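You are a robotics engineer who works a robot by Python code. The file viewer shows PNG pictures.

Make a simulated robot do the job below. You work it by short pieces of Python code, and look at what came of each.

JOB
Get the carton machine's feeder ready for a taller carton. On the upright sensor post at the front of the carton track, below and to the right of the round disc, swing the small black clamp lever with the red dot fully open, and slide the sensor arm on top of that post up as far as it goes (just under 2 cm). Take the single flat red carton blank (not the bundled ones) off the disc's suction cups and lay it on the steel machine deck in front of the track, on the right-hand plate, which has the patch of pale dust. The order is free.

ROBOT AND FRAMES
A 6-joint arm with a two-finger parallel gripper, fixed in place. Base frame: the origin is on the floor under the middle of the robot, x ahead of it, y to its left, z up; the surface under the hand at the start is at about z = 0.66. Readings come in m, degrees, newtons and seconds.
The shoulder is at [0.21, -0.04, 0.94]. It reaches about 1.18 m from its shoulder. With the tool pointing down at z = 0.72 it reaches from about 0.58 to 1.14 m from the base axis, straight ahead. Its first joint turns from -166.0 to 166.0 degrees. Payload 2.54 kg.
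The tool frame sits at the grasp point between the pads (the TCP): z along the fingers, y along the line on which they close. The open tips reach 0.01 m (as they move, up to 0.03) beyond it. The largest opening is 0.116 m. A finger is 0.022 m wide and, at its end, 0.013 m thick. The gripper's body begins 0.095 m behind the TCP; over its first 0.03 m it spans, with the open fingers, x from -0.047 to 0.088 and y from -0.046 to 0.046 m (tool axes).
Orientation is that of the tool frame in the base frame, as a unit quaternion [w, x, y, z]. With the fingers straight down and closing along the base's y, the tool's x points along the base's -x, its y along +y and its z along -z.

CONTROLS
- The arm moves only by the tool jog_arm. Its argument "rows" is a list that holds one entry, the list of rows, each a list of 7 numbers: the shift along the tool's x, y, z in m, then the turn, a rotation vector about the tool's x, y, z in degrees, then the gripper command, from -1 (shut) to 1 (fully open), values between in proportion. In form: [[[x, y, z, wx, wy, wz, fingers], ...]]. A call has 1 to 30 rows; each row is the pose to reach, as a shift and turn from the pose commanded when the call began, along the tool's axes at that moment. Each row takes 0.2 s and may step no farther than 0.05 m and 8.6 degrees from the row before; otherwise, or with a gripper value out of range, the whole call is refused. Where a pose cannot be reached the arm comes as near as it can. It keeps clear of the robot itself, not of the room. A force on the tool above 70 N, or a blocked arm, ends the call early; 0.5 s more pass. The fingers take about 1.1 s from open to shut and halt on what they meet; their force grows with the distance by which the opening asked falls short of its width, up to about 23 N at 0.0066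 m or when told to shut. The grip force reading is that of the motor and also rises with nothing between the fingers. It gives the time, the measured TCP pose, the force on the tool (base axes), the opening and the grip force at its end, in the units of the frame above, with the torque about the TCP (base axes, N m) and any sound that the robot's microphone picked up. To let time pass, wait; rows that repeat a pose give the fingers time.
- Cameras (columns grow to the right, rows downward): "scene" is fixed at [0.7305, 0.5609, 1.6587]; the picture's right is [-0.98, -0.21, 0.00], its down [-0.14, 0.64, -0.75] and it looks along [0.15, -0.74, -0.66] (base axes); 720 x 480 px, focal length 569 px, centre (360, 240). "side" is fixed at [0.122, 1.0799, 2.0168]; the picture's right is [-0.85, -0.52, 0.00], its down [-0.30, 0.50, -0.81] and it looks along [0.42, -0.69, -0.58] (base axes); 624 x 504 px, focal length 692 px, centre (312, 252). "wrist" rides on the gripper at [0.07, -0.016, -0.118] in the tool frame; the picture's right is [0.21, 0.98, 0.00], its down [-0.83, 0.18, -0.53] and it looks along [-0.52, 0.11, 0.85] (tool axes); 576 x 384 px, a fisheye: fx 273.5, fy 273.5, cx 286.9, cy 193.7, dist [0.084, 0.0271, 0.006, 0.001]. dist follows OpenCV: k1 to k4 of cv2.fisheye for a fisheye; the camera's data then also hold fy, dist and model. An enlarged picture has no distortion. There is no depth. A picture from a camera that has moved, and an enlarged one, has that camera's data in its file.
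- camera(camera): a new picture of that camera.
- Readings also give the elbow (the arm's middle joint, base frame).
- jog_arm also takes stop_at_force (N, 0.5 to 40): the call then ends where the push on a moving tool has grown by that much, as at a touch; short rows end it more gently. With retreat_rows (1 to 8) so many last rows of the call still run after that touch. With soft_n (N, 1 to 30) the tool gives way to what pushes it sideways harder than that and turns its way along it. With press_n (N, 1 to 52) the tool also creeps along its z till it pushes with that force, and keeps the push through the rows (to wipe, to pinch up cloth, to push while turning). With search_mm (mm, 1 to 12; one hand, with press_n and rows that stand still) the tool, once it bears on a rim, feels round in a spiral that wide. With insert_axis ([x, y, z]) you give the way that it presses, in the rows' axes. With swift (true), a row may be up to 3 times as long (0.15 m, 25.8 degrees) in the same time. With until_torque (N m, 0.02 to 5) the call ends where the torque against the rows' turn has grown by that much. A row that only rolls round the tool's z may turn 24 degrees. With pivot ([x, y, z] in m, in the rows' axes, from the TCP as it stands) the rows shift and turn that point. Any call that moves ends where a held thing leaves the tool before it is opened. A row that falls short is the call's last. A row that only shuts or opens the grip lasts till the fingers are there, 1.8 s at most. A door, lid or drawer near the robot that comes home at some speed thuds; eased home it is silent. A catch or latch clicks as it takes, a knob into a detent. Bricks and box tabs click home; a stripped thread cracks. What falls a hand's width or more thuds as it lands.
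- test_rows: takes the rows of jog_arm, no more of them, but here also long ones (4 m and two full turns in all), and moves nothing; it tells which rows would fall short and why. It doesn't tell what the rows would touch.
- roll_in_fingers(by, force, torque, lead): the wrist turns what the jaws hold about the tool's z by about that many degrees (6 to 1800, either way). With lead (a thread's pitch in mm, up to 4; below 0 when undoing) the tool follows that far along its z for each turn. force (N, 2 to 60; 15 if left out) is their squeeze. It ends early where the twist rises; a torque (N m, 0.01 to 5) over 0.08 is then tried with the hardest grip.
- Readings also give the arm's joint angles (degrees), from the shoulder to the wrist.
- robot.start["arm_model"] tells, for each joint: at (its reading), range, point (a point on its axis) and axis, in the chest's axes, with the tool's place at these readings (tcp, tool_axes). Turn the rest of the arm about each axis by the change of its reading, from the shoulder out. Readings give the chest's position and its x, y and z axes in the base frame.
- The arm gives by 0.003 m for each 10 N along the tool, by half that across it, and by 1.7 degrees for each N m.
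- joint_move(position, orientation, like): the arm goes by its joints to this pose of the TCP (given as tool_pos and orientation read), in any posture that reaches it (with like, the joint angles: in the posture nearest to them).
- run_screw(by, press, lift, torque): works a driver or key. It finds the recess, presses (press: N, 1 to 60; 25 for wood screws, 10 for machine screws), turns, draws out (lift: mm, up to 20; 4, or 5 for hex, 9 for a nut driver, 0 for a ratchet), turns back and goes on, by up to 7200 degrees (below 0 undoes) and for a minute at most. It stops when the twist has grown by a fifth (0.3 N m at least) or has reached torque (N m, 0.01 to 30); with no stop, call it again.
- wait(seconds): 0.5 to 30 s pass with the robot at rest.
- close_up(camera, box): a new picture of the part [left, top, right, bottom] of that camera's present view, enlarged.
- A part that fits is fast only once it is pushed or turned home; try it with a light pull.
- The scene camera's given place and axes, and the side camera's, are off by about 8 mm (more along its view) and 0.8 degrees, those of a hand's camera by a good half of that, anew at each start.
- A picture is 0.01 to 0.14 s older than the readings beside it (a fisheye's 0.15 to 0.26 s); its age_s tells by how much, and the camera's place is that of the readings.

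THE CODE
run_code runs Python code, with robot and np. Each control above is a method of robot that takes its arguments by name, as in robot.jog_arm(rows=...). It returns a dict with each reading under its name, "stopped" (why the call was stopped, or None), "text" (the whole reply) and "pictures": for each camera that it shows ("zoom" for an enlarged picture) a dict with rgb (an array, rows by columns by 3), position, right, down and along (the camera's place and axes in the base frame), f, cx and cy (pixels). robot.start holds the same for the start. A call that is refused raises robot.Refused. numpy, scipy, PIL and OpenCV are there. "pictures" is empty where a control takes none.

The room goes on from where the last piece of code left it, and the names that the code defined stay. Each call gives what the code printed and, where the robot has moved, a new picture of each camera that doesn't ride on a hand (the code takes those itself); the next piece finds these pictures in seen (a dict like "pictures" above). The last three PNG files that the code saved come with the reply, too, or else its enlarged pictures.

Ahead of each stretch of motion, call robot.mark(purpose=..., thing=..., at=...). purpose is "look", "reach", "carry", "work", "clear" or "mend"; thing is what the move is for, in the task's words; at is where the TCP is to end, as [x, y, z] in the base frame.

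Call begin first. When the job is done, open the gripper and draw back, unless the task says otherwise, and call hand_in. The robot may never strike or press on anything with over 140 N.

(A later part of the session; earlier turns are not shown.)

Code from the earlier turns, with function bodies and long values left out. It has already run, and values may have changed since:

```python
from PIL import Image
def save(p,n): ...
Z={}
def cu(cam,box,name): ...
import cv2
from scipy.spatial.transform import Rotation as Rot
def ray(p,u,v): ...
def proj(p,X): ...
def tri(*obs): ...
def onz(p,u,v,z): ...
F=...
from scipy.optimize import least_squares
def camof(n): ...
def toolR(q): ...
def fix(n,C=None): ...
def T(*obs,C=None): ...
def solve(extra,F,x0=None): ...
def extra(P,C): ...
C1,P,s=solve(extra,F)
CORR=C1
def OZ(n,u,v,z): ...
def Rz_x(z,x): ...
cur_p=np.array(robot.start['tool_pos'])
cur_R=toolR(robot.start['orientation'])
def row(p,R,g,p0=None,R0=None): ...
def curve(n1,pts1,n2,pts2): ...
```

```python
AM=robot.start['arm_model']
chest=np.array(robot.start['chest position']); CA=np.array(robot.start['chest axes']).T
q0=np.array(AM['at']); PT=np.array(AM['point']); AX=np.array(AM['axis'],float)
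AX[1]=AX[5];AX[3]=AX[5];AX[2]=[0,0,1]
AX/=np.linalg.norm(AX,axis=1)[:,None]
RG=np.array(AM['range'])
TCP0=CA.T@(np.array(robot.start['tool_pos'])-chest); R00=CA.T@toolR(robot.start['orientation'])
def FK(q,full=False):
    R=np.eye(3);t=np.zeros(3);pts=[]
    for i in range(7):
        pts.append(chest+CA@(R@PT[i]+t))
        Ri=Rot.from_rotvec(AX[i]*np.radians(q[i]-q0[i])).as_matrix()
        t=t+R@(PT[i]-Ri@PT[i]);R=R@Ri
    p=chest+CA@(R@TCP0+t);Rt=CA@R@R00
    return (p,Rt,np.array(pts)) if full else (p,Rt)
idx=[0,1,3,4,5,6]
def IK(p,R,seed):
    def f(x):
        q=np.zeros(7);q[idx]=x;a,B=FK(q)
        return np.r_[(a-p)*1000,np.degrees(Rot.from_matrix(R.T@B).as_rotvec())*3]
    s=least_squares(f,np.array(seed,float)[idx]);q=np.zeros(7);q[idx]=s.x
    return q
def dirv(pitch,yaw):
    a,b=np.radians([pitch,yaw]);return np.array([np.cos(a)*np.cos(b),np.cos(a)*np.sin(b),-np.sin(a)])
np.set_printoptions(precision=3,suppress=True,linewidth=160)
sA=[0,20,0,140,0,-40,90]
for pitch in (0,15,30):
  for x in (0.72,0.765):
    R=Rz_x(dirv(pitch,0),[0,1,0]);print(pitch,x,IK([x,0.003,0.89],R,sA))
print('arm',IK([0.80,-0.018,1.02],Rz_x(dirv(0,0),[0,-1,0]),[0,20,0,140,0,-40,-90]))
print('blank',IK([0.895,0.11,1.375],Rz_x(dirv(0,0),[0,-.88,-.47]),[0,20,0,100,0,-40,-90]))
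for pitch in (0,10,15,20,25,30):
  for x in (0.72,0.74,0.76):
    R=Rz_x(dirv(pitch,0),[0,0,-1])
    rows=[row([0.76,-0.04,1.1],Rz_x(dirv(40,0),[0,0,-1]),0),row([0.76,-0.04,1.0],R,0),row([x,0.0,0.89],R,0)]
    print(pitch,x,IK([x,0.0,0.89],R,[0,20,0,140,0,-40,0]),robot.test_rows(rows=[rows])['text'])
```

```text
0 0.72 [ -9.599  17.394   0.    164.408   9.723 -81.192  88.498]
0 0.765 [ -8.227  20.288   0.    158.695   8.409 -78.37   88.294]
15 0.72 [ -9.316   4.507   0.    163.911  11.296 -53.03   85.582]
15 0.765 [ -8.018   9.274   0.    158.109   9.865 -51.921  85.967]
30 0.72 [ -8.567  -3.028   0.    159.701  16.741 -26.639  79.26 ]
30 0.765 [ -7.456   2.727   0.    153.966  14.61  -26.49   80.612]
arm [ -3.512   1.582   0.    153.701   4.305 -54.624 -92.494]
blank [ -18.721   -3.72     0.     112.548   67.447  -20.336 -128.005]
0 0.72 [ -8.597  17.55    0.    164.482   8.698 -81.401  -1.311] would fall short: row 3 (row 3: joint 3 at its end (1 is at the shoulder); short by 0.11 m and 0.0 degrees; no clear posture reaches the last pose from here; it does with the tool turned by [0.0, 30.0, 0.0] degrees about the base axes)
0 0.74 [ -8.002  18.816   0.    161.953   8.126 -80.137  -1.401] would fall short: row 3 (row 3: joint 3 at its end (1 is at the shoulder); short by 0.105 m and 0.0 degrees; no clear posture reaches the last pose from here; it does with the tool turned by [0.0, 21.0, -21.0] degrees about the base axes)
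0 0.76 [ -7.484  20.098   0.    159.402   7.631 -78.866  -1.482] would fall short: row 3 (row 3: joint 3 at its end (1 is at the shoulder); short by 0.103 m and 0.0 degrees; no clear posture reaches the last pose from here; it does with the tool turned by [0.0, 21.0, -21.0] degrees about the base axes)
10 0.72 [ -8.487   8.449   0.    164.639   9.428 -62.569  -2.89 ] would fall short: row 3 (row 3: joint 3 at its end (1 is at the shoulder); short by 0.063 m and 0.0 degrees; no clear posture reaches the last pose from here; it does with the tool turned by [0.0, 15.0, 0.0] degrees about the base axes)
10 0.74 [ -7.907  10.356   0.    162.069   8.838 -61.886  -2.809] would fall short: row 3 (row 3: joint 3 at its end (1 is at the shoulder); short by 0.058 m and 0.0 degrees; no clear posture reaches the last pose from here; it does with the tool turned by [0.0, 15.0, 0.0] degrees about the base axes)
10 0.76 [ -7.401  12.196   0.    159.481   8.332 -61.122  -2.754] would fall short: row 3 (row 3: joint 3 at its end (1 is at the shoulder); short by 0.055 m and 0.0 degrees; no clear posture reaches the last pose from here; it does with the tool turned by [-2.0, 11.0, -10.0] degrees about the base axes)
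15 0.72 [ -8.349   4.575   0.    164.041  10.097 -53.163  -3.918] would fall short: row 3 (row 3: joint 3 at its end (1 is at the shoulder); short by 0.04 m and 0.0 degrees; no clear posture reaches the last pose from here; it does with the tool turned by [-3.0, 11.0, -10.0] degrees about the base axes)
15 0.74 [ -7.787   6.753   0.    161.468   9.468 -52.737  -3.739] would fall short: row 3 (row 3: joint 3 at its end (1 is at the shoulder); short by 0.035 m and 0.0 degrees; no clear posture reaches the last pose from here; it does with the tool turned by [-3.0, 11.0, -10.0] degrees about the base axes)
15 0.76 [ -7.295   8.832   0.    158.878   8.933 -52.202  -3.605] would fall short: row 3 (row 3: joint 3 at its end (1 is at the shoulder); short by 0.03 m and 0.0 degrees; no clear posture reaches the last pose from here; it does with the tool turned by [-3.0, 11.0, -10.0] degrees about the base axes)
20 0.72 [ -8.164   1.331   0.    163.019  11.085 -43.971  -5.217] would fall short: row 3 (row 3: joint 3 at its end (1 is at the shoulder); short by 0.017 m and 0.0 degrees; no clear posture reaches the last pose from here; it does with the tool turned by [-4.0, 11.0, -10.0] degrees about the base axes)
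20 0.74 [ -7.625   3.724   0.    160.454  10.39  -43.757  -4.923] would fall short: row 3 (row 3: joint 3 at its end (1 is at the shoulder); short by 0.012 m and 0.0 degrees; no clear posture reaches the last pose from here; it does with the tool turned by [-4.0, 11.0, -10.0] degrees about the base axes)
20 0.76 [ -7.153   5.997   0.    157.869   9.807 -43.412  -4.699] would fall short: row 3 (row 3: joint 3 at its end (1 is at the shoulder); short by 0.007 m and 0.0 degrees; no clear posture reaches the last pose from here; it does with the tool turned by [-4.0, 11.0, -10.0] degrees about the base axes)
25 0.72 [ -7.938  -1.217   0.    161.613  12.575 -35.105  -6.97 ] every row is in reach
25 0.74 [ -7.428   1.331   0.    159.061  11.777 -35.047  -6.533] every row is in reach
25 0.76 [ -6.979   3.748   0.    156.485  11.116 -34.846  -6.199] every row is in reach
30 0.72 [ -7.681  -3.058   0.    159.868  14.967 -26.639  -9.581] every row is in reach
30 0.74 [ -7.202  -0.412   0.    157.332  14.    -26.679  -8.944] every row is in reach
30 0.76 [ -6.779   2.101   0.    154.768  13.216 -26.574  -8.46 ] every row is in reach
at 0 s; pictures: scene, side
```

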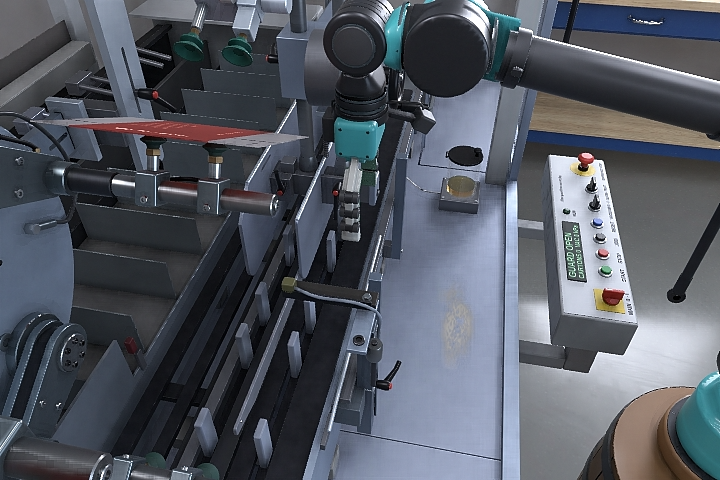

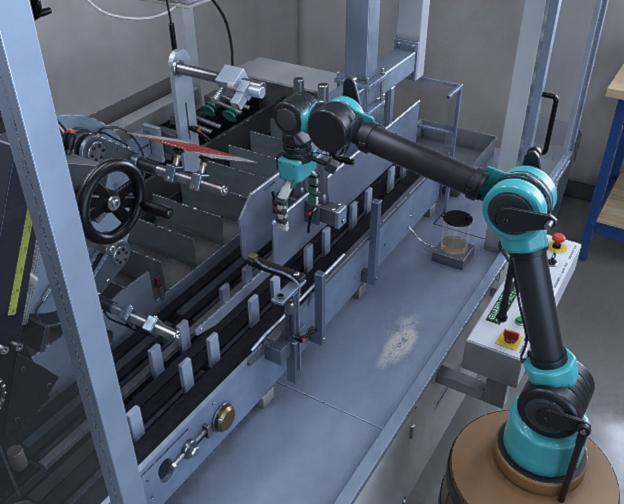

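```python
n_bl=np.array([0,-0.469,0.883])
def Rz_y(z,y):
    z=np.array(z,float);z/=np.linalg.norm(z);y=np.array(y,float);y=y-z*(y@z);y/=np.linalg.norm(y)
    return np.c_[np.cross(y,z),y,z]
for sg in (1,-1):
    Rp=Rz_y([1,0,0],sg*n_bl)
    for br,seed in (('A',[-18,0,0,110,67,-20,50*sg]),('B',[-18,0,0,110,-113,20,-100*sg])):
        q=IK([0.89,0.11,1.375],Rp,seed);print(sg,br,'pick',q)
        q=IK([0.82,0.11,1.39],Rp,q);print('     back',q)
        for t in np.linspace(0,1,41)[1:]:
            p=np.array([0.82,0.11,1.39])*(1-t)+np.array([0.69,-0.33,0.78])*t
            R=Rz_y(dirv(35*t,90*t),sg*(n_bl*(1-t)+t*np.array([0,0,1])))
            q=IK(p,R,q)
            if round(t*40)%5==0: print('    ',round(t,2),q,round(q[1]+q[3]))
print('seam',OZ('scene',340,431,.66),OZ('scene',500,456,.66),OZ('d_deck',120,335,.66),OZ('d_deck',296,412,.66))
print('lip',T(('s_deck',484,210),('d_deck',506,108))[0],OZ('s_deck',478,470,.66),OZ('s_deck',478,230,.66))
print('dust',OZ('s_post',622,168,.66),OZ('d_deck',334,264,.66))
```

```text
1 A pick [-19.244  -4.216   0.    112.955  68.287 -20.79   51.048]
     back [-22.589 -12.709   0.    118.581  77.881 -23.143  41.122]
     0.12 [ -7.918 -17.69    0.    129.078 -27.961  -7.088 141.886] 111
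     0.25 [  8.173 -16.741   0.    135.141 -77.37  -31.109 180.425] 118
     0.38 [ 21.916  -9.858   0.    136.705 -87.304 -53.616 172.801] 127
     0.5 [ 31.65    0.794   0.    134.245 -97.625 -69.428 160.212] 135
     0.62 [  37.916   12.714    0.     128.775 -109.411  -78.922  147.036] 141
     0.75 [  41.795   24.433    0.     121.397 -121.66   -84.03   135.184] 146
     0.88 [  44.177   35.431    0.     112.994 -133.634  -86.458  125.281] 148
     1.0 [  45.681   45.653    0.     104.161 -145.032  -87.167  117.271] 150
1 B pick [ -19.237   -4.218    0.     112.946 -111.706   20.772 -128.962]
     back [ -22.579  -12.711    0.     118.574 -102.113   23.124 -138.888]
     0.12 [  -7.933  -17.691    0.     129.072 -207.907    7.068  -38.165] 111
     0.25 [   8.159  -16.747    0.     135.148 -257.365   31.089    0.422] 118
     0.38 [  21.906   -9.867    0.     136.715 -267.303   53.6     -7.199] 127
     0.5 [  31.646    0.784    0.     134.258 -277.626   69.416  -19.789] 135
     0.62 [  37.914   12.704    0.     128.789 -289.413   78.912  -32.966] 141
     0.75 [  41.796   24.423    0.     121.412 -301.664   84.02   -44.819] 146
     0.88 [  44.179   35.421    0.     113.008 -313.639   86.449  -54.724] 148
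     1.0 [  45.684   45.643    0.     104.176 -325.037   87.156  -62.733] 150
-1 A pick [ -18.92    -4.332    0.     113.12    67.775  -20.504 -128.456]
     back [ -22.22   -12.849    0.     118.75    77.575  -22.782 -138.585]
     0.12 [ -7.474 -17.667   0.    129.098 -30.933  -7.35  -35.201] 111
     0.25 [  8.559 -16.536   0.    135.004 -77.509 -31.494   0.45 ] 118
     0.38 [ 22.143  -9.54    0.    136.426 -87.384 -53.833  -7.235] 127
     0.5 [ 31.72    1.122   0.    133.872 -97.683 -69.502 -19.747] 135
     0.62 [  37.871   12.989    0.     128.366 -109.415  -78.945  -32.822] 141
     0.75 [  41.677   24.638    0.     121.003 -121.606  -84.066  -44.608] 146
     0.88 [  44.015   35.571    0.     112.65  -133.537  -86.526  -54.495] 148
     1.0 [  45.494   45.738    0.     103.893 -144.91   -87.251  -62.522] 150
-1 B pick [ -18.913   -4.333    0.     113.112 -112.218   20.486   51.534]
     back [ -22.21   -12.851    0.     118.743 -102.419   22.762   41.406]
     0.12 [  -7.489  -17.668    0.     129.093 -210.882    7.33   144.75 ] 111
     0.25 [   8.545  -16.542    0.     135.012 -257.504   31.474  180.447] 118
     0.38 [  22.134   -9.549    0.     136.437 -267.383   53.817  172.765] 127
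     0.5 [  31.716    1.111    0.     133.885 -277.683   69.49   160.253] 135
     0.62 [  37.87    12.978    0.     128.379 -289.418   78.935  147.176] 141
     0.75 [  41.678   24.628    0.     121.017 -301.609   84.057  135.388] 146
     0.88 [  44.017   35.561    0.     112.665 -313.542   86.516  125.5  ] 148
     1.0 [  45.497   45.729    0.     103.908 -324.916   87.24   117.473] 150
seam [0.877 0.003 0.66 ] [ 0.571 -0.007  0.66 ] [0.882 0.    0.66 ] [ 0.582 -0.004  0.66 ]
lip [ 0.571 -0.893  0.665] [ 0.57  -0.563  0.66 ] [ 0.574 -0.874  0.66 ]
dust [ 0.671 -0.316  0.66 ] [ 0.669 -0.316  0.66 ]
at 0 s; pictures: none, as the robot has not moved
```

```python
from scipy.spatial.transform import Slerp
def gcmd(w): return float(np.clip(2*w/0.116-1,-1,1))
def ease(t): return t*t*(3-2*t)
def bez(Ps,t):
    Ps=[np.array(p,float) for p in Ps]
    while len(Ps)>1: Ps=[a*(1-t)+b*t for a,b in zip(Ps[:-1],Ps[1:])]
    return Ps[0]
def mkrows(path): return [row(p,R,g) for p,R,g in path]
def steps(path):
    ps=[cur_p]+[a[0] for a in path];Rs=[cur_R]+[a[1] for a in path]
    return max(np.linalg.norm(np.array(b)-a) for a,b in zip(ps[:-1],ps[1:])),max(np.degrees(Rot.from_matrix(a.T@b).magnitude()) for a,b in zip(Rs[:-1],Rs[1:]))
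last=robot.start
def go(path,**kw):
    global cur_p,cur_R,last
    r=robot.jog_arm(rows=[mkrows(path)],**kw);last=r
    print(r['text'])
    if r['stopped'] is None: cur_p,cur_R=np.array(path[-1][0],float),path[-1][1]
    else: cur_p,cur_R=np.array(r['tool_pos']),toolR(r['orientation'])
    return r
HUB=np.array([0.776,0.0366,0.888])
zL=dirv(30,0)
def hdir(a): a=np.radians(a); return np.array([0,-np.cos(a),np.sin(a)])
def levR(a): return Rz_x(zL,-hdir(a))
H0=HUB+0.038*hdir(4)
pre=H0-0.065*zL; Rpre=levR(4)
qe=IK(pre,Rpre,[-8,0,0,155,14,-26,80]);print(pre,qe)
N=24;path=[];q=q0.copy()
for i in range(1,N+1):
    s=ease(i/N)
    p=bez([cur_p,[0.73,-0.035,1.16],[0.68,-0.005,1.0],pre],s);pitch=90-60*s
    def f(x):
        qq=np.array([x[0],x[1],0,x[2],q0[4]+(qe[4]-q0[4])*s,x[3],q0[6]+(qe[6]-q0[6])*s]);a,B=FK(qq)
        return np.r_[(a-p)*1000,np.degrees(np.arctan2(-B[2,2],B[0,2]))-pitch]
    x=least_squares(f,q[[0,1,3,5]]).x
    q=np.array([x[0],x[1],0,x[2],q0[4]+(qe[4]-q0[4])*s,x[3],q0[6]+(qe[6]-q0[6])*s]);a,B=FK(q)
    path.append((a,B,gcmd(0.116+(0.028-0.116)*min(1,s*1.3))));print(i,a,q,round(q[1]+q[3]))
path[-1]=(pre,Rpre,gcmd(0.028))
print(steps(path));print(robot.test_rows(rows=[mkrows(path)])['text'])
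ext=path+[(np.array([0.72,-0.02,1.0]),Rz_x(dirv(15,0),[0,1,0]),0),(np.array([0.79,-0.03,1.02]),Rz_x(dirv(0,0),[0,1,0]),0)]
print(robot.test_rows(rows=[mkrows(ext)])['text'])
```

```text
[ 0.72  -0.001  0.923] [ -7.758  -8.055   0.    158.591  19.386 -20.649  72.207]
1 [ 0.848 -0.06   1.175] [ 1.847 19.111  0.    81.793  0.098 89.525 -1.465] 101
2 [ 0.843 -0.059  1.174] [ 1.868 17.834  0.    83.54   0.381 88.187 -0.383] 101
3 [ 0.835 -0.057  1.172] [ 1.899 15.852  0.    86.264  0.833 86.062  1.342] 102
4 [ 0.825 -0.055  1.169] [ 1.936 13.303  0.    89.799  1.436 83.232  3.645] 103
5 [ 0.812 -0.052  1.165] [ 1.975 10.324  0.    93.983  2.174 79.772  6.462] 104
6 [ 0.799 -0.048  1.158] [ 2.004  7.051  0.    98.67   3.029 75.748  9.73 ] 106
7 [ 0.785 -0.045  1.149] [  2.012   3.61    0.    103.73    3.985  71.22   13.383] 107
8 [ 0.771 -0.04   1.138] [  1.983   0.123   0.    109.04    5.026  66.238  17.357] 109
9 [ 0.758 -0.036  1.124] [  1.896  -3.296   0.    114.491   6.134  60.851  21.589] 111
10 [ 0.745 -0.031  1.109] [  1.73   -6.536   0.    119.973   7.292  55.1    26.013] 113
11 [ 0.734 -0.027  1.091] [  1.46   -9.487   0.    125.383   8.484  49.027  30.566] 116
12 [ 0.725 -0.023  1.072] [  1.067 -12.045   0.    130.619   9.693  42.67   35.184] 119
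13 [ 0.717 -0.019  1.053] [  0.535 -14.114   0.    135.58   10.902  36.068  39.801] 121
14 [ 0.712 -0.015  1.033] [ -0.144 -15.608   0.    140.174  12.094  29.269  44.354] 125
15 [ 0.708 -0.012  1.014] [ -0.964 -16.464   0.    144.315  13.252  22.337  48.778] 128
16 [ 0.707 -0.009  0.996] [ -1.905 -16.655   0.    147.934  14.36   15.363  53.01 ] 131
17 [ 0.706 -0.007  0.979] [ -2.928 -16.205   0.    150.982  15.4     8.477  56.984] 135
18 [ 0.708 -0.005  0.964] [ -3.98  -15.2     0.    153.442  16.357   1.852  60.637] 138
19 [ 0.71  -0.003  0.952] [ -4.999 -13.793   0.    155.33   17.212  -4.305  63.905] 142
20 [ 0.712 -0.003  0.942] [ -5.921 -12.186   0.    156.696  17.95   -9.765  66.722] 145
21 [ 0.715 -0.002  0.933] [ -6.692 -10.606   0.    157.619  18.553 -14.308  69.026] 147
22 [ 0.717 -0.002  0.928] [ -7.272  -9.274   0.    158.19   19.004 -17.74   70.75 ] 149
23 [ 0.719 -0.001  0.924] [ -7.634  -8.377   0.    158.495  19.288 -19.901  71.832] 150
24 [ 0.72  -0.001  0.923] [ -7.758  -8.055   0.    158.591  19.386 -20.649  72.207] 151
(np.float64(0.02146993142155515), np.float64(6.581721302390482))
every row is in reach
would fall short: row 26 (row 26: the arm can't take that pose from this posture; short by 0.008 m and 2.0 degrees; another posture of the arm reaches the last pose)
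at 0 s; pictures: scene, side
```

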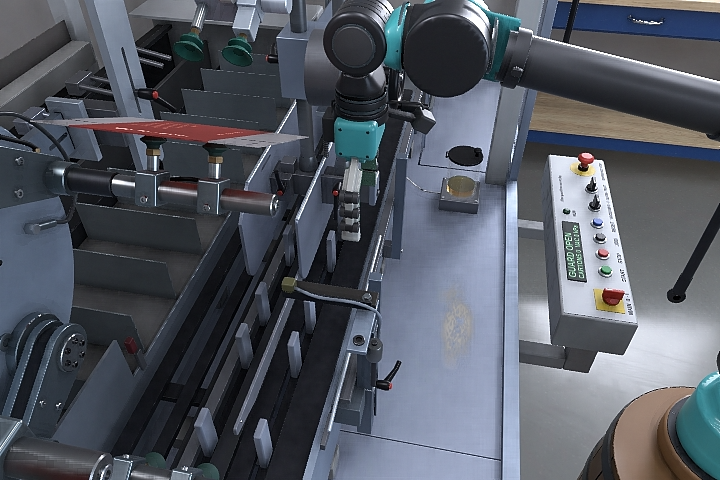

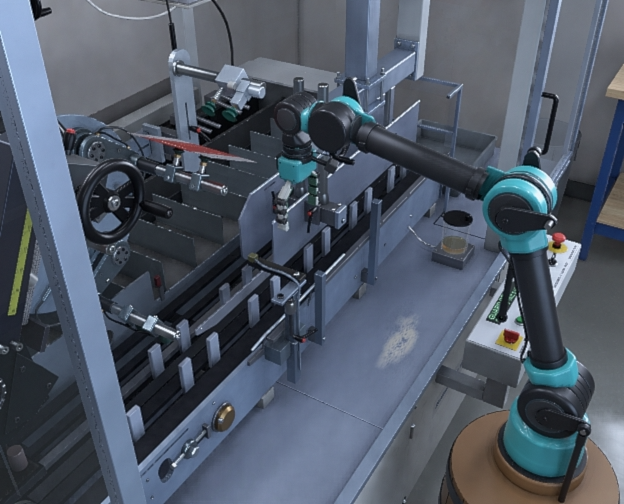

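```python
def tst(path): return robot.test_rows(rows=[mkrows(path)])['text']
for pitch in (0,10,20):
  for x,y,z in ((0.79,-0.03,1.02),(0.79,-0.018,1.02),(0.79,-0.018,1.04),(0.79,-0.06,1.02),(0.79,0.03,1.02),(0.75,-0.018,1.02)):
    ext=path+[(np.array([0.72,-0.02,1.0]),Rz_x(dirv(15,0),[0,1,0]),0),(np.array([x,y,z]),Rz_x(dirv(pitch,0),[0,1,0]),0)]
    print(pitch,x,y,z,IK(ext[-1][0],ext[-1][1],qe),tst(ext))
```

```text
0 0.79 -0.03 1.02 [ -2.025   0.38    0.    155.076   2.49  -54.746  88.563] would fall short: row 26 (row 26: the arm can't take that pose from this posture; short by 0.008 m and 2.0 degrees; another posture of the arm reaches the last pose)
0 0.79 -0.018 1.02 [ -4.07    0.462   0.    154.994   4.991 -54.823  87.12 ] every row is in reach
0 0.79 -0.018 1.04 [ -4.07   -2.245   0.    154.307   5.218 -51.442  86.743] every row is in reach
0 0.79 -0.06 1.02 [  3.099   0.416   0.    155.04   -3.785 -54.779  92.186] would fall short: row 26 (row 26: the arm can't take that pose from this posture; short by 0.006 m and 1.0 degrees; another posture of the arm reaches the last pose)
0 0.79 0.03 1.02 [-12.098   1.319   0.    154.12   14.726 -55.6    81.554] every row is in reach
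0 0.75 -0.018 1.02 [ -4.619  -4.904   0.    160.083   5.682 -54.576  86.7  ] would fall short: row 26 (row 26: the arm can't take that pose from this posture; short by 0.006 m and 2.0 degrees; another posture of the arm reaches the last pose)
10 0.79 -0.03 1.02 [ -2.003  -4.642   0.    152.991   3.243 -37.652  87.78 ] every row is in reach
10 0.79 -0.018 1.02 [ -4.026  -4.554   0.    152.912   6.495 -37.776  85.56 ] every row is in reach
10 0.79 -0.018 1.04 [ -4.026  -6.829   0.    151.941   7.017 -34.553  84.913] every row is in reach
10 0.79 -0.06 1.02 [  3.067  -4.604   0.    152.956  -4.929 -37.706  93.372] every row is in reach
10 0.79 0.03 1.02 [-11.973  -3.633   0.    152.07   18.943 -39.033  77.181] every row is in reach
10 0.75 -0.018 1.02 [ -4.563 -10.377   0.    157.844   7.505 -36.936  84.783] every row is in reach
20 0.79 -0.03 1.02 [ -1.94   -7.537   0.    149.516   5.044 -21.308  85.964] every row is in reach
20 0.79 -0.018 1.02 [ -3.901  -7.449   0.    149.441  10.061 -21.514  81.964] every row is in reach
20 0.79 -0.018 1.04 [ -3.901  -9.293   0.    148.24   11.635 -18.523  80.29 ] every row is in reach
20 0.79 -0.06 1.02 [  2.971  -7.498   0.    149.482  -7.653 -21.397  96.115] every row is in reach
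20 0.79 0.03 1.02 [-11.609  -6.53    0.    148.644  28.279 -23.544  67.768] every row is in reach
20 0.75 -0.018 1.02 [ -4.403 -13.401   0.    154.227  11.943 -20.443  80.299] every row is in reach
at 0 s; pictures: scene, side
```

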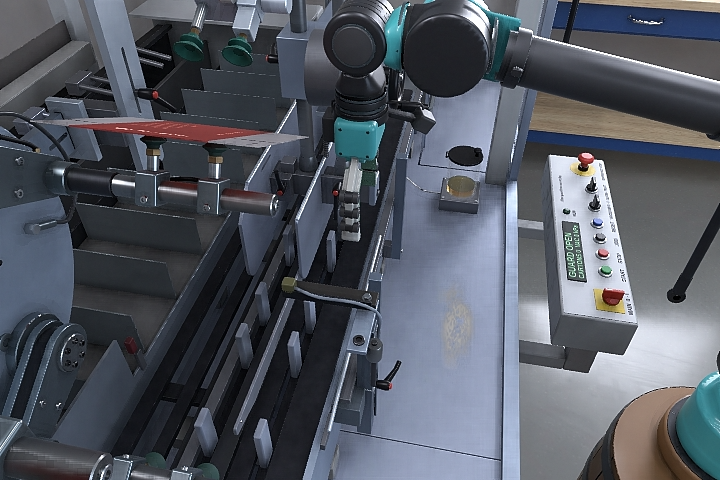

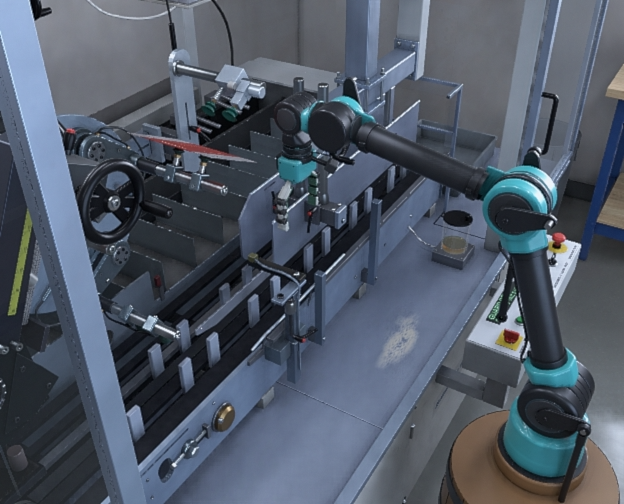

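```python
robot.mark(purpose='reach',thing='small black clamp lever with the red dot',at=[float(a) for a in H0-0.018*zL])
r=go(path)
print(IK(np.array(r['tool_pos']),toolR(r['orientation']),qe))
def wpic(name):
    r=robot.camera(camera='wrist');Z[name]=r['pictures']['wrist'];save(Z[name],name+'.png');return Z[name]
wpic('w1')
def cuat(cam,X,half,name):
    base={'scene':'scene','side':'side'}.get(cam)
    if base is None:
        Z['w_tmp']=robot.camera(camera='wrist')['pictures']['wrist'];base='w_tmp'
    u,v=proj(fix(base),X);H,W=Z[base]['rgb'].shape[:2];hx=half*(W/H if cam!='wrist' else 1)
    b=[int(max(0,u-hx)),int(max(0,v-half)),int(min(W,u+hx)),int(min(H,v+half))]
    r=robot.close_up(camera=cam,box=b);p=r['pictures']['zoom'];Z[name]=p;save(p,name+'.png');return p
cuat('scene',[0.75,0,0.9],45,'s_1');cuat('side',[0.75,0,0.9],42,'d_1');
```

```text
time_s: 5.7
tool_pos: [0.7164, -0.0021, 0.9232]
orientation: [0.364, 0.594, 0.63, 0.343]
ft_force: [-0.1, 0.1, -0.7]
wrist_torque: [-0.04, 0.0, -0.02]
gripper_width: 0.0281
finger_force: 0.1
joint angles: [-7.5, -0.8, 0.0, 149.0, -12.9, 30.8, 101.4]
elbow: [0.2028, -0.0416, 1.3868]
joints allow a turn about the tool's z of: [70.0, -270.0]
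chest position: [0.2106, -0.0007, 0.9387]
chest axes: [[1.0, 0.0, -0.0006], [0.0, 1.0, 0.0002], [0.0006, -0.0002, 1.0]]
[ -7.706  -8.565   0.    159.016  19.36  -20.584  72.283]
at 6 s; pictures: scene, side, w1.png, s_1.png, d_1.png
```

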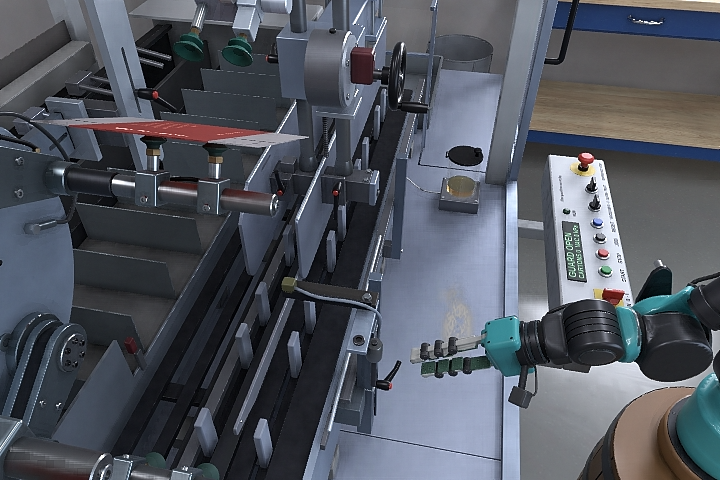

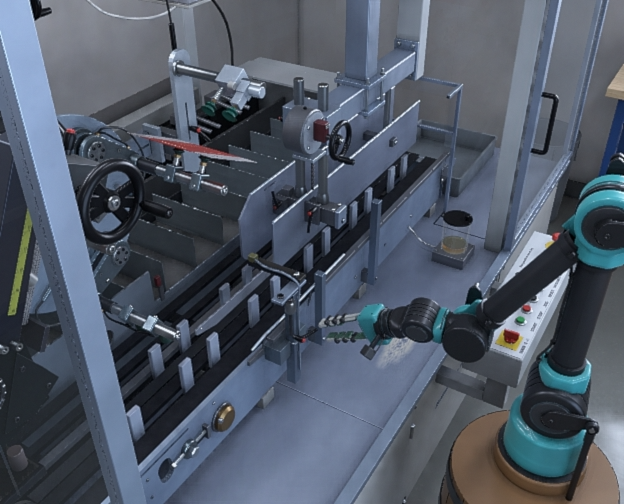

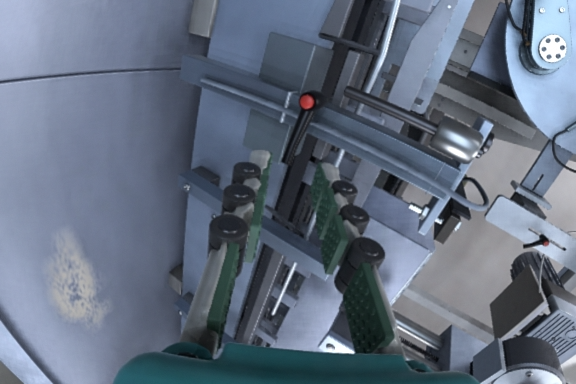

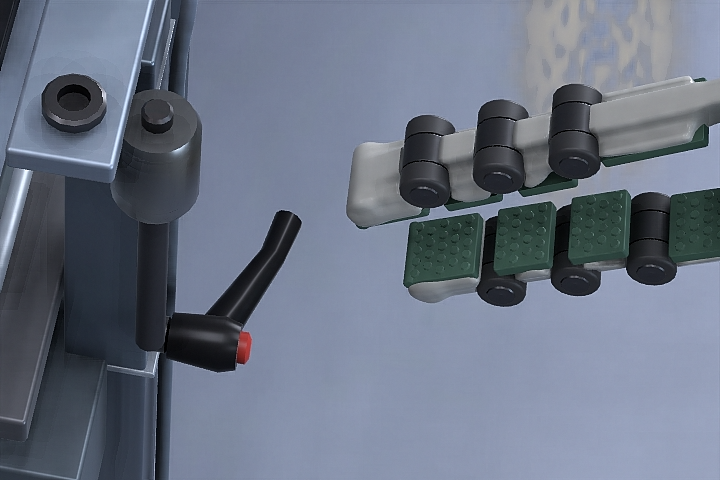

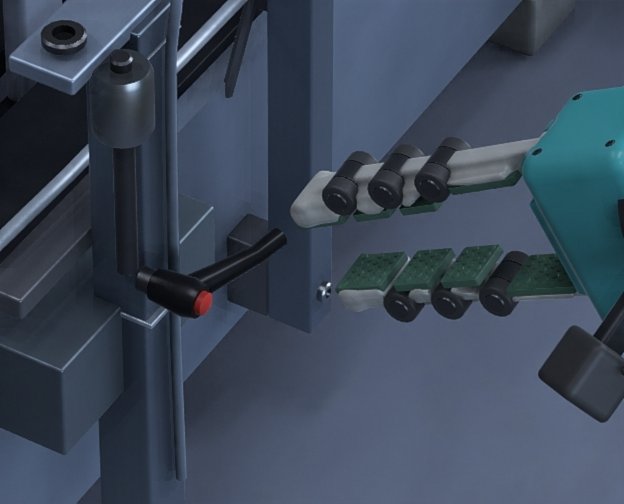

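```python
L1=np.linalg.norm(PT[3]-PT[1]);L2=np.linalg.norm(PT[4]-PT[3])
def FK(q,full=False):
    def rot(ax,a): return Rot.from_rotvec(ax*np.radians(a)).as_matrix()
    e=PT[1]+rot(AX[5],q[1]-q0[1])@(PT[3]-PT[1]); w=e+rot(AX[5],q[3]-q0[3])@(PT[4]-PT[3])
    R=np.eye(3);t=w-PT[4];pts=[PT[1],e]
    for i in (4,5,6):
        pts.append(R@PT[i]+t);Ri=rot(AX[i],q[i]-q0[i]);t=t+R@(PT[i]-Ri@PT[i]);R=R@Ri
    R1=rot(AX[0],q[0]-q0[0]);g=lambda x: chest+CA@(PT[0]+R1@(x-PT[0]))
    p=g(R@TCP0+t);Rt=CA@R1@R@R00
    return (p,Rt,np.array([g(x) for x in pts])) if full else (p,Rt)
np.set_printoptions(precision=4,suppress=True,linewidth=160)
qn=np.array(last['joint angles']);print(FK(qn)[0],last['tool_pos'])
mp,mR=np.array(last['tool_pos']),toolR(last['orientation'])
print('err',mp-cur_p,np.degrees(Rot.from_matrix(mR@cur_R.T).as_rotvec()))
print(Z['w1']['position'],mp+mR@np.array([0.07,-0.016,-0.118]))
r=robot.close_up(camera='wrist',box=[235,75,365,205]);Z['w_1']=r['pictures']['zoom'];save(Z['w_1'],'w_1.png');print(r['text'])
for nm,o in {'lowtip+y':[('s_1',405,283),('d_1',338,286)],'lowtip-y':[('s_1',411,223),('d_1',363,254)],'pad1end':[('s_1',481,274),('d_1',387,285)],'red':[('s_1',246,348),('d_1',205,302)]}.items():
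    X,e=T(*o);print(nm,X,e,mR.T@(X-mp))
```

```text
[ 0.7169 -0.0033  0.9245] [0.7164, -0.0021, 0.9232]
err [-0.0033 -0.0008  0.    ] [ 0.0688 -0.0231 -0.0564]
[0.6054 0.0665 0.9649] [0.6042 0.0669 0.9647]
4.16 times; it has an f, cx and cy of its own
lowtip+y [0.7354 0.009  0.8962] [0.0008 0.0008] [ 0.0119 -0.0132  0.0299]
lowtip-y [ 0.7364 -0.0131  0.8961] [0.0005 0.0005] [-0.0101 -0.0141  0.0308]
pad1end [0.7133 0.0089 0.9069] [0.0008 0.0008] [ 0.0119 -0.015   0.0054]
red [0.7796 0.0375 0.8896] [0.0004 0.0004] [0.0394 0.0048 0.0715]
at 6 s; pictures: w_1.png
```

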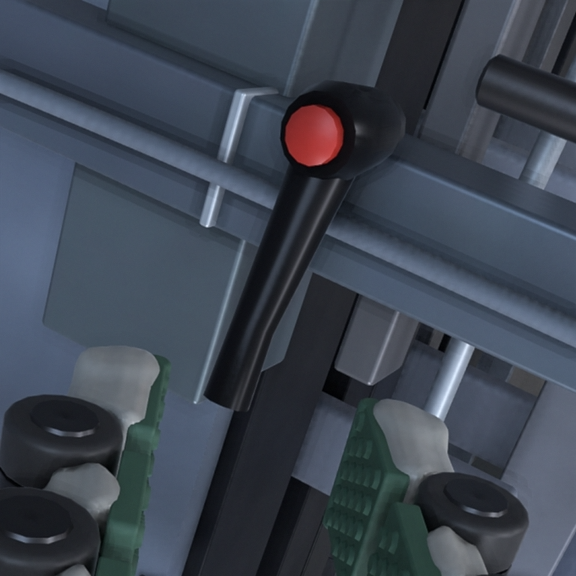

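```python
cur_p,cur_R=mp.copy(),mR.copy()
print('red',*T(('s_lev',392,330),('d_lev',304,299),('w_lev',282,219),('w_1',313,134)))
print('red w only',*T(('w_lev',282,219),('w_1',313,134)))
print('tip',*T(('s_lev',456,132),('d_lev',412,204),('w_lev',170,172),('w_1',227,404)))
print('tip w only',*T(('w_lev',170,172),('w_1',227,404)))
print('bend',*T(('s_lev',432,186),('d_lev',384,224),('w_lev',205,193),('w_1',252,325)))
for X in ([0.7798,0.0364,0.8875],[0.7739,-0.0111,0.8912],mp+mR@[0.011,-0.014,0.03],mp+mR@[0.011,0.014,0.03]): print(proj(fix('w_1'),X),proj('w_1',X))
cuat('wrist',[0.82,0.0,1.02],45,'w_2');
```

```text
red [0.7798 0.0356 0.8886] [0.0014 0.0011 0.0003 0.0026]
red w only [0.7795 0.0344 0.8904] [0.001 0.001]
tip [ 0.7734 -0.0122  0.8915] [0.001  0.0011 0.0014 0.003 ]
tip w only [ 0.7732 -0.013   0.8931] [0.002 0.002]
bend [0.7762 0.0018 0.8915] [0.0012 0.0015 0.0026 0.0021]
[306.4697 110.3728] [299.0566  68.5085]
[229.3711 380.5238] [218.838  355.9473]
[161.949  340.5483] [144.3616 308.4214]
[348.2161 379.1143] [342.5097 349.8389]
at 6 s; pictures: w_2.png
```

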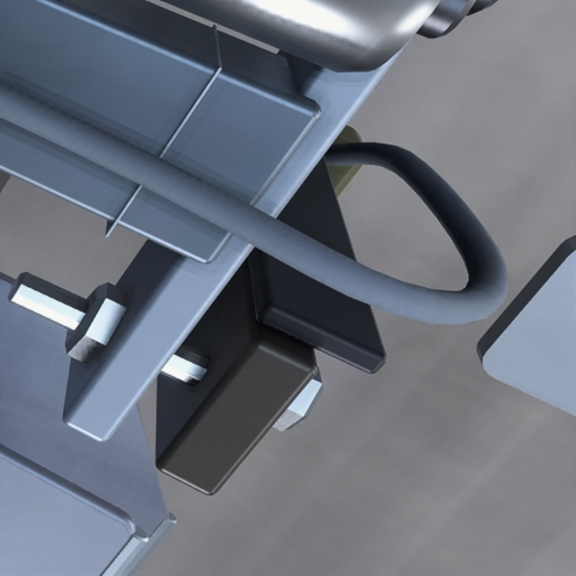

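```python
HUB=np.array([0.776,0.0358,0.8885]);RAD=0.037;A0=3.6
def levP(a): return HUB+RAD*hdir(a)-0.019*zL
def line(p1,R1,g0,g1,N,p0=None,R0=None,e=ease):
    p0=cur_p if p0 is None else np.array(p0);R0=cur_R if R0 is None else R0
    sl=Slerp([0,1],Rot.from_matrix([R0,R1]))
    return [(p0+(np.array(p1)-p0)*e(i/N),sl(e(i/N)).as_matrix(),g0+(g1-g0)*i/N) for i in range(1,N+1)]
gL=gcmd(0.006)
path=line(levP(A0),levR(A0),gcmd(0.028),gcmd(0.020),7)+[(levP(A0),levR(A0),gL)]
print(tst(path+[(levP(a),levR(a),gL) for a in range(10,190,15)]))
r=go(path)
cuat('scene',[0.77,0.015,0.9],40,'s_2');cuat('wrist',[0.776,0.015,0.89],50,'w_3');
```

```text
every row is in reach
time_s: 7.9
tool_pos: [0.7615, -0.0008, 0.8993]
orientation: [0.361, 0.597, 0.629, 0.344]
ft_force: [-3.4, 0.9, -2.3]
wrist_torque: [0.27, 0.1, -0.1]
gripper_width: 0.0127
finger_force: 14.8
joint angles: [-6.8, 9.1, 0.0, 154.4, -11.4, 30.8, 100.3]
elbow: [0.2822, -0.0337, 1.3801]
joints allow a turn about the tool's z of: [70.0, -270.0]
chest position: [0.2107, -0.0006, 0.9386]
chest axes: [[1.0, 0.0, -0.0008], [0.0, 1.0, 0.0002], [0.0008, -0.0002, 1.0]]
at 8 s; pictures: scene, side, s_2.png, w_3.png
```

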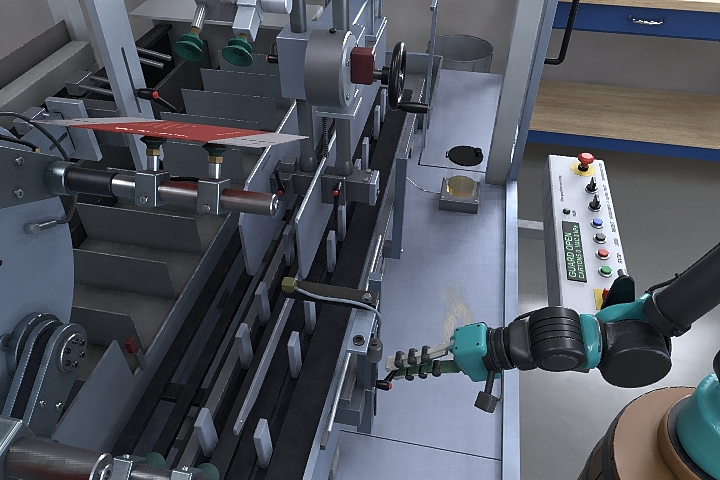

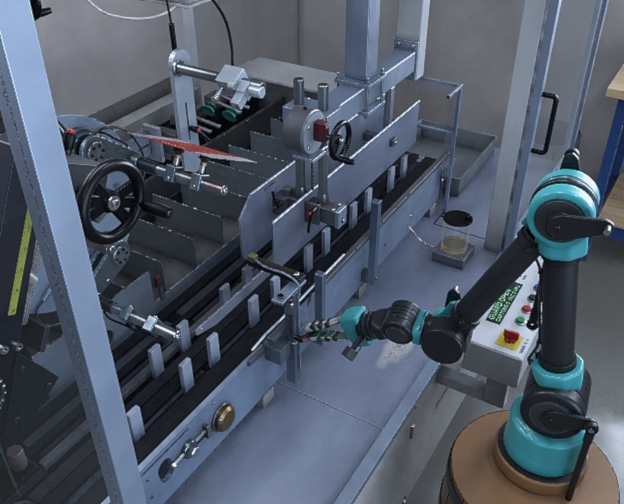

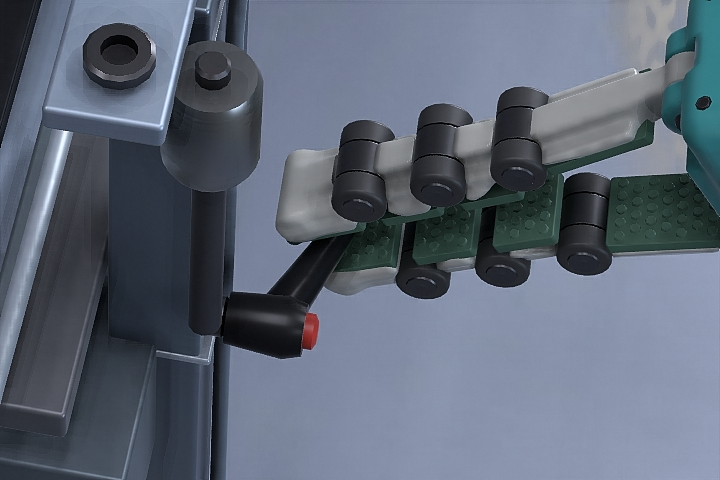

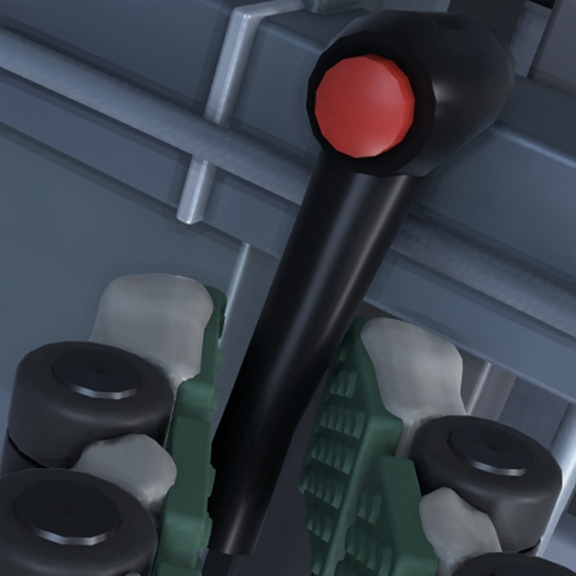

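```python
def hubtq(r):
    F_=np.array(r['ft_force'])-[0,0,-0.3];tq=np.array(r['wrist_torque'])-[-0.04,0,-0.02]
    return (tq+np.cross(np.array(r['tool_pos'])-HUB,F_))[0]
print('torque on tool about hub x',hubtq(last))
# re-project the earlier scene close-up into the present one and compare
def warp(src,dst):
    a,b=Z[src],Z[dst];s=b['f']/a['f'];M=np.array([[s,0,b['cx']-s*a['cx']],[0,s,b['cy']-s*a['cy']]])
    return cv2.warpAffine(np.asarray(a['rgb']).astype('uint8'),M,b['rgb'].shape[1::-1])
im=(0.5*warp('s_1','s_2')+0.5*Z['s_2']['rgb']).astype('uint8')
Image.fromarray(im[150:400,180:480]).resize((900,750),Image.LANCZOS).save('cmp.png')
```

```text
torque on tool about hub x 0.3734799999999999
at 8 s; pictures: cmp.png
```

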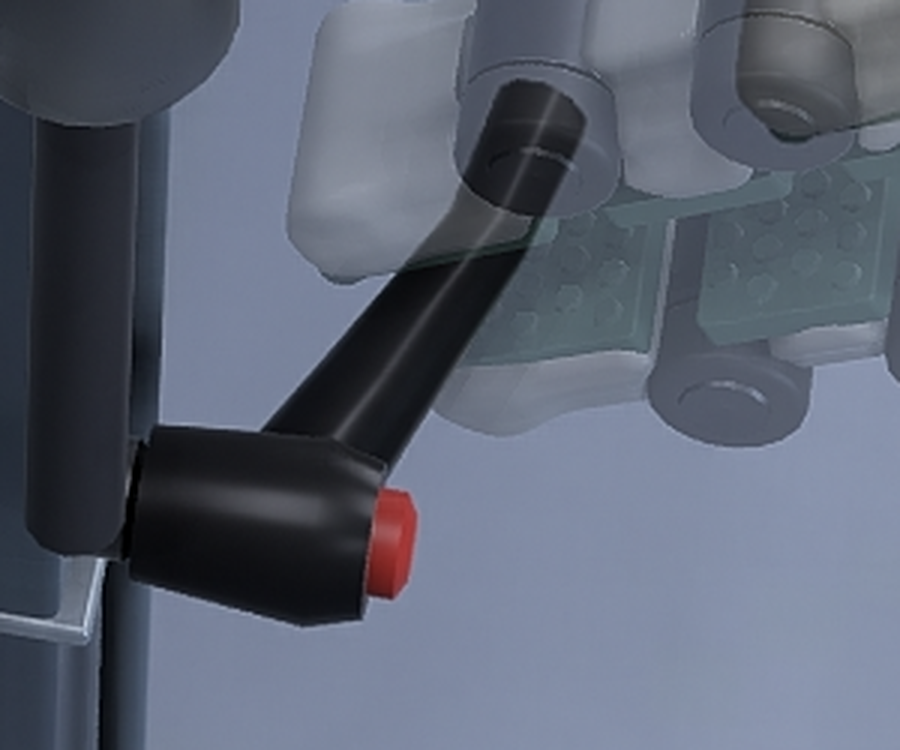

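```python
def levR2(a): return Rz_x(zL,-(0.95*hdir(a)+np.array([-0.31,0,0])))
def blendR(Ra,Rb,t): return Slerp([0,1],Rot.from_matrix([Ra,Rb]))(float(np.clip(t,0,1))).as_matrix()
angs=A0+np.cumsum([1.5]*8+[2.5,3]+[3.5]*20)
path=[(levP(a),blendR(levR(a),levR2(a),(a-A0)/12),gL) for a in angs]
print(angs[-1],steps(path))
robot.mark(purpose='work',thing='small black clamp lever with the red dot',at=[float(x) for x in path[-1][0]])
r=go(path,stop_at_force=13)
def leva(r):
    d=np.array(r['tool_pos'])+0.019*zL-HUB;return np.degrees(np.arctan2(d[2],-d[1])),np.hypot(d[1],d[2])
print(hubtq(r),leva(r))
cuat('scene',[0.77,0.015,0.9],40,'s_3');cuat('wrist',[0.776,0.025,0.90],55,'w_4');
```

```text
91.1 (np.float64(0.002259849977526915), np.float64(4.9781228885490965))
time_s: 9.4
tool_pos: [0.7615, -0.0009, 0.8993]
orientation: [0.359, 0.599, 0.628, 0.343]
ft_force: [-3.1, 1.2, 1.8]
wrist_torque: [0.38, 0.0, -0.13]
gripper_width: 0.0127
finger_force: 13.9
joint angles: [-6.7, 9.0, 0.0, 154.2, -11.3, 31.0, 100.4]
elbow: [0.2802, -0.031, 1.3792]
joints allow a turn about the tool's z of: [70.0, -270.0]
chest position: [0.2107, -0.0006, 0.9386]
chest axes: [[1.0, 0.0, -0.0008], [0.0, 1.0, 0.0001], [0.0008, -0.0001, 1.0]]
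stopped in row 5: the force on the tool changed by as much as was asked; the commanded pose now lies on the row's line, as far along as the tool got
0.32996999999999993 (np.float64(2.0287025569534176), np.float64(0.03672301730522698))
at 9 s; pictures: scene, side, s_3.png, w_4.png
```

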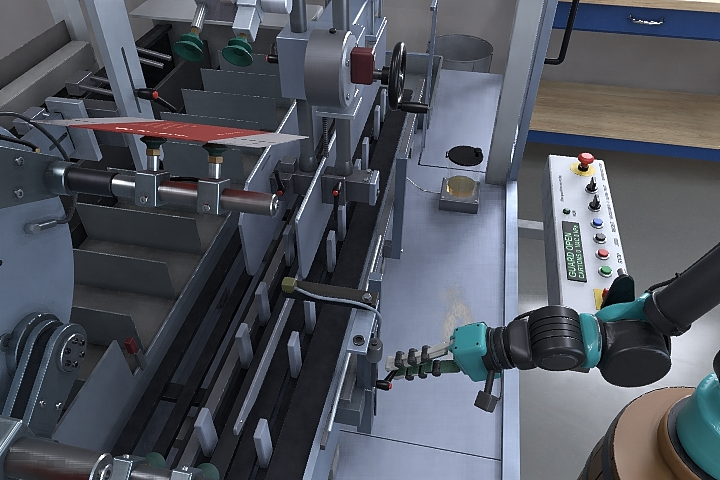

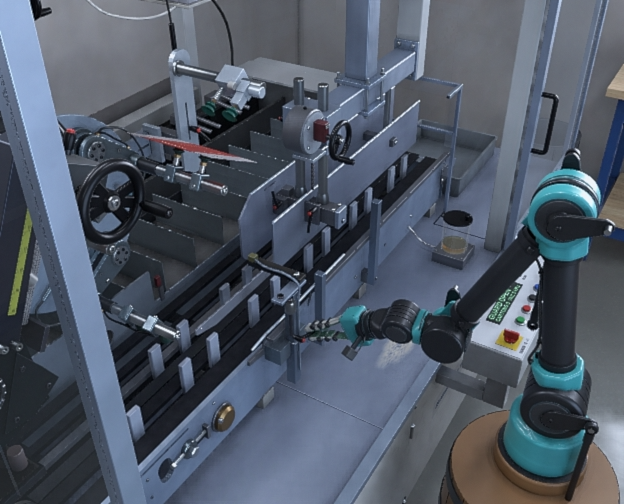

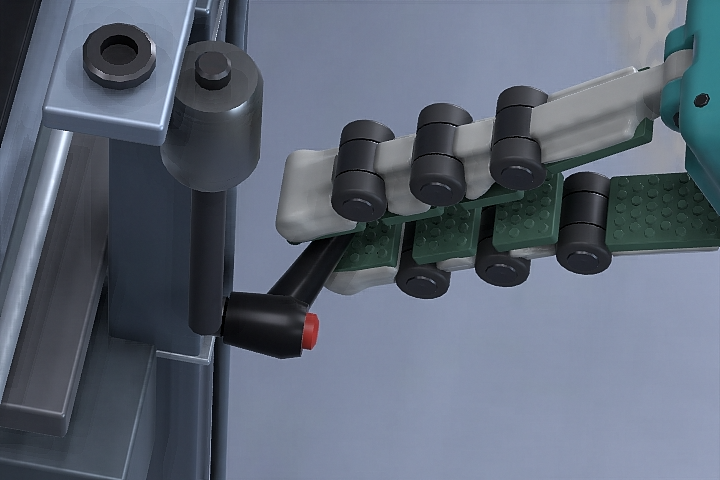

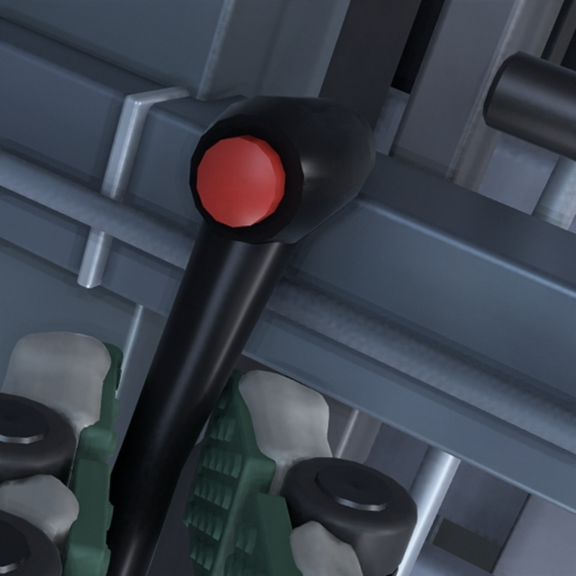

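```python
def levPose(a,ym=20,pm=33):
    t=np.clip((2-a)/92,0,1.6)
    z=dirv(30+(pm-30)*t,ym*t**1.5)
    R=Rz_x(z,-(0.95*hdir(a)+np.array([-0.31,0,0])))
    return HUB+[0.001,0,0]+RAD*hdir(a)-0.019*z,R
for ym in (15,20,25):
    q=np.array(last['joint angles']);print(ym)
    for a in (2,-20,-40,-60,-80,-90,-100,-110,-120):
        p,R=levPose(a,ym);q=IK(p,R,q)
        tips=[p+R@[sx*0.011,sy*0.018,0.03] for sx in (-1,1) for sy in (-1,1)]
        print('  ',a,p,np.round(q,1),round(max(t[0] for t in tips),4))
    print(tst([(*levPose(a,ym),gL) for a in range(-5,-125,-5)]))
```

```text
15
   2 [ 0.7605 -0.0012  0.8993] [ -6.9   9.4   0.  154.8 -11.7  30.7 111.1] 0.7962
   -20 [0.7607 0.0005 0.8856] [ -6.   11.8   0.  157.4  -7.2  31.  125.4] 0.7971
   -40 [0.7608 0.0061 0.8746] [ -5.2  13.7   0.  159.4  -0.9  31.4 136.6] 0.7974
   -60 [0.7611 0.015  0.8665] [ -4.4  15.1   0.  160.5   6.2  32.2 147.3] 0.7972
   -80 [0.7614 0.0259 0.8623] [ -3.6  15.7   0.  160.6  13.7  33.8 158.1] 0.7964
   -90 [0.7616 0.0317 0.8618] [ -3.2  15.8   0.  160.3  17.5  34.8 163.7] 0.7958
   -100 [0.7619 0.0374 0.8625] [ -2.7  15.7   0.  159.6  21.3  36.1 169.6] 0.7949
   -110 [0.7622 0.043  0.8643] [ -2.1  15.4   0.  158.6  24.9  37.7 175.6] 0.7939
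   -120 [0.7625 0.0482 0.8671] [ -1.5  15.    0.  157.4  28.4  39.5 182. ] 0.7925
would fall short: row 23, 24 (row 23: joint 6 at its end (1 is at the shoulder); short by 0.005 m and 5.0 degrees; another posture of the arm reaches the last pose)
20
   2 [ 0.7605 -0.0012  0.8993] [ -6.9   9.4   0.  154.8 -11.7  30.7 111.1] 0.7962
   -20 [0.7607 0.0004 0.8856] [ -5.6  11.8   0.  157.4  -5.6  30.9 123.9] 0.7971
   -40 [0.7609 0.0057 0.8746] [ -4.2  13.7   0.  159.4   3.3  31.4 132.5] 0.7975
   -60 [0.7612 0.0142 0.8665] [ -2.6  15.1   0.  160.5  13.2  33.  140.2] 0.7975
   -80 [0.7617 0.0247 0.8623] [ -1.   16.    0.  160.4  23.   35.9 148.3] 0.7972
   -90 [0.762  0.0303 0.8618] [ -0.2  16.2   0.  159.9  27.5  37.9 152.9] 0.7968
   -100 [0.7624 0.0359 0.8625] [  0.7  16.2   0.  159.1  31.7  40.2 157.9] 0.7962
   -110 [0.7629 0.0413 0.8643] [  1.6  16.2   0.  158.   35.6  42.9 163.5] 0.7953
   -120 [0.7634 0.0463 0.8671] [  2.5  16.1   0.  156.6  38.9  45.9 169.8] 0.7941
every row is in reach
25
   2 [ 0.7605 -0.0012  0.8993] [ -6.9   9.4   0.  154.8 -11.7  30.7 111.1] 0.7962
   -20 [0.7607 0.0002 0.8856] [ -5.3  11.7   0.  157.4  -3.9  30.8 122.3] 0.7971
   -40 [0.7609 0.0053 0.8746] [ -3.2  13.7   0.  159.4   7.4  31.7 128.5] 0.7975
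   -60 [0.7614 0.0134 0.8665] [ -0.9  15.3   0.  160.3  19.7  34.3 133.7] 0.7978
   -80 [0.7621 0.0236 0.8623] [  1.4  16.4   0.  160.   30.8  38.9 140. ] 0.7979
   -90 [0.7626 0.0291 0.8618] [  2.6  16.8   0.  159.4  35.5  42.  144. ] 0.7977
   -100 [0.7631 0.0345 0.8625] [  3.7  17.1   0.  158.4  39.5  45.4 148.8] 0.7973
   -110 [0.7638 0.0397 0.8643] [  4.8  17.3   0.  157.   43.   49.3 154.3] 0.7966
   -120 [0.7646 0.0446 0.8671] [  5.8  17.5   0.  155.5  45.9  53.4 160.9] 0.7955
every row is in reach
at 9 s; pictures: scene, side
```

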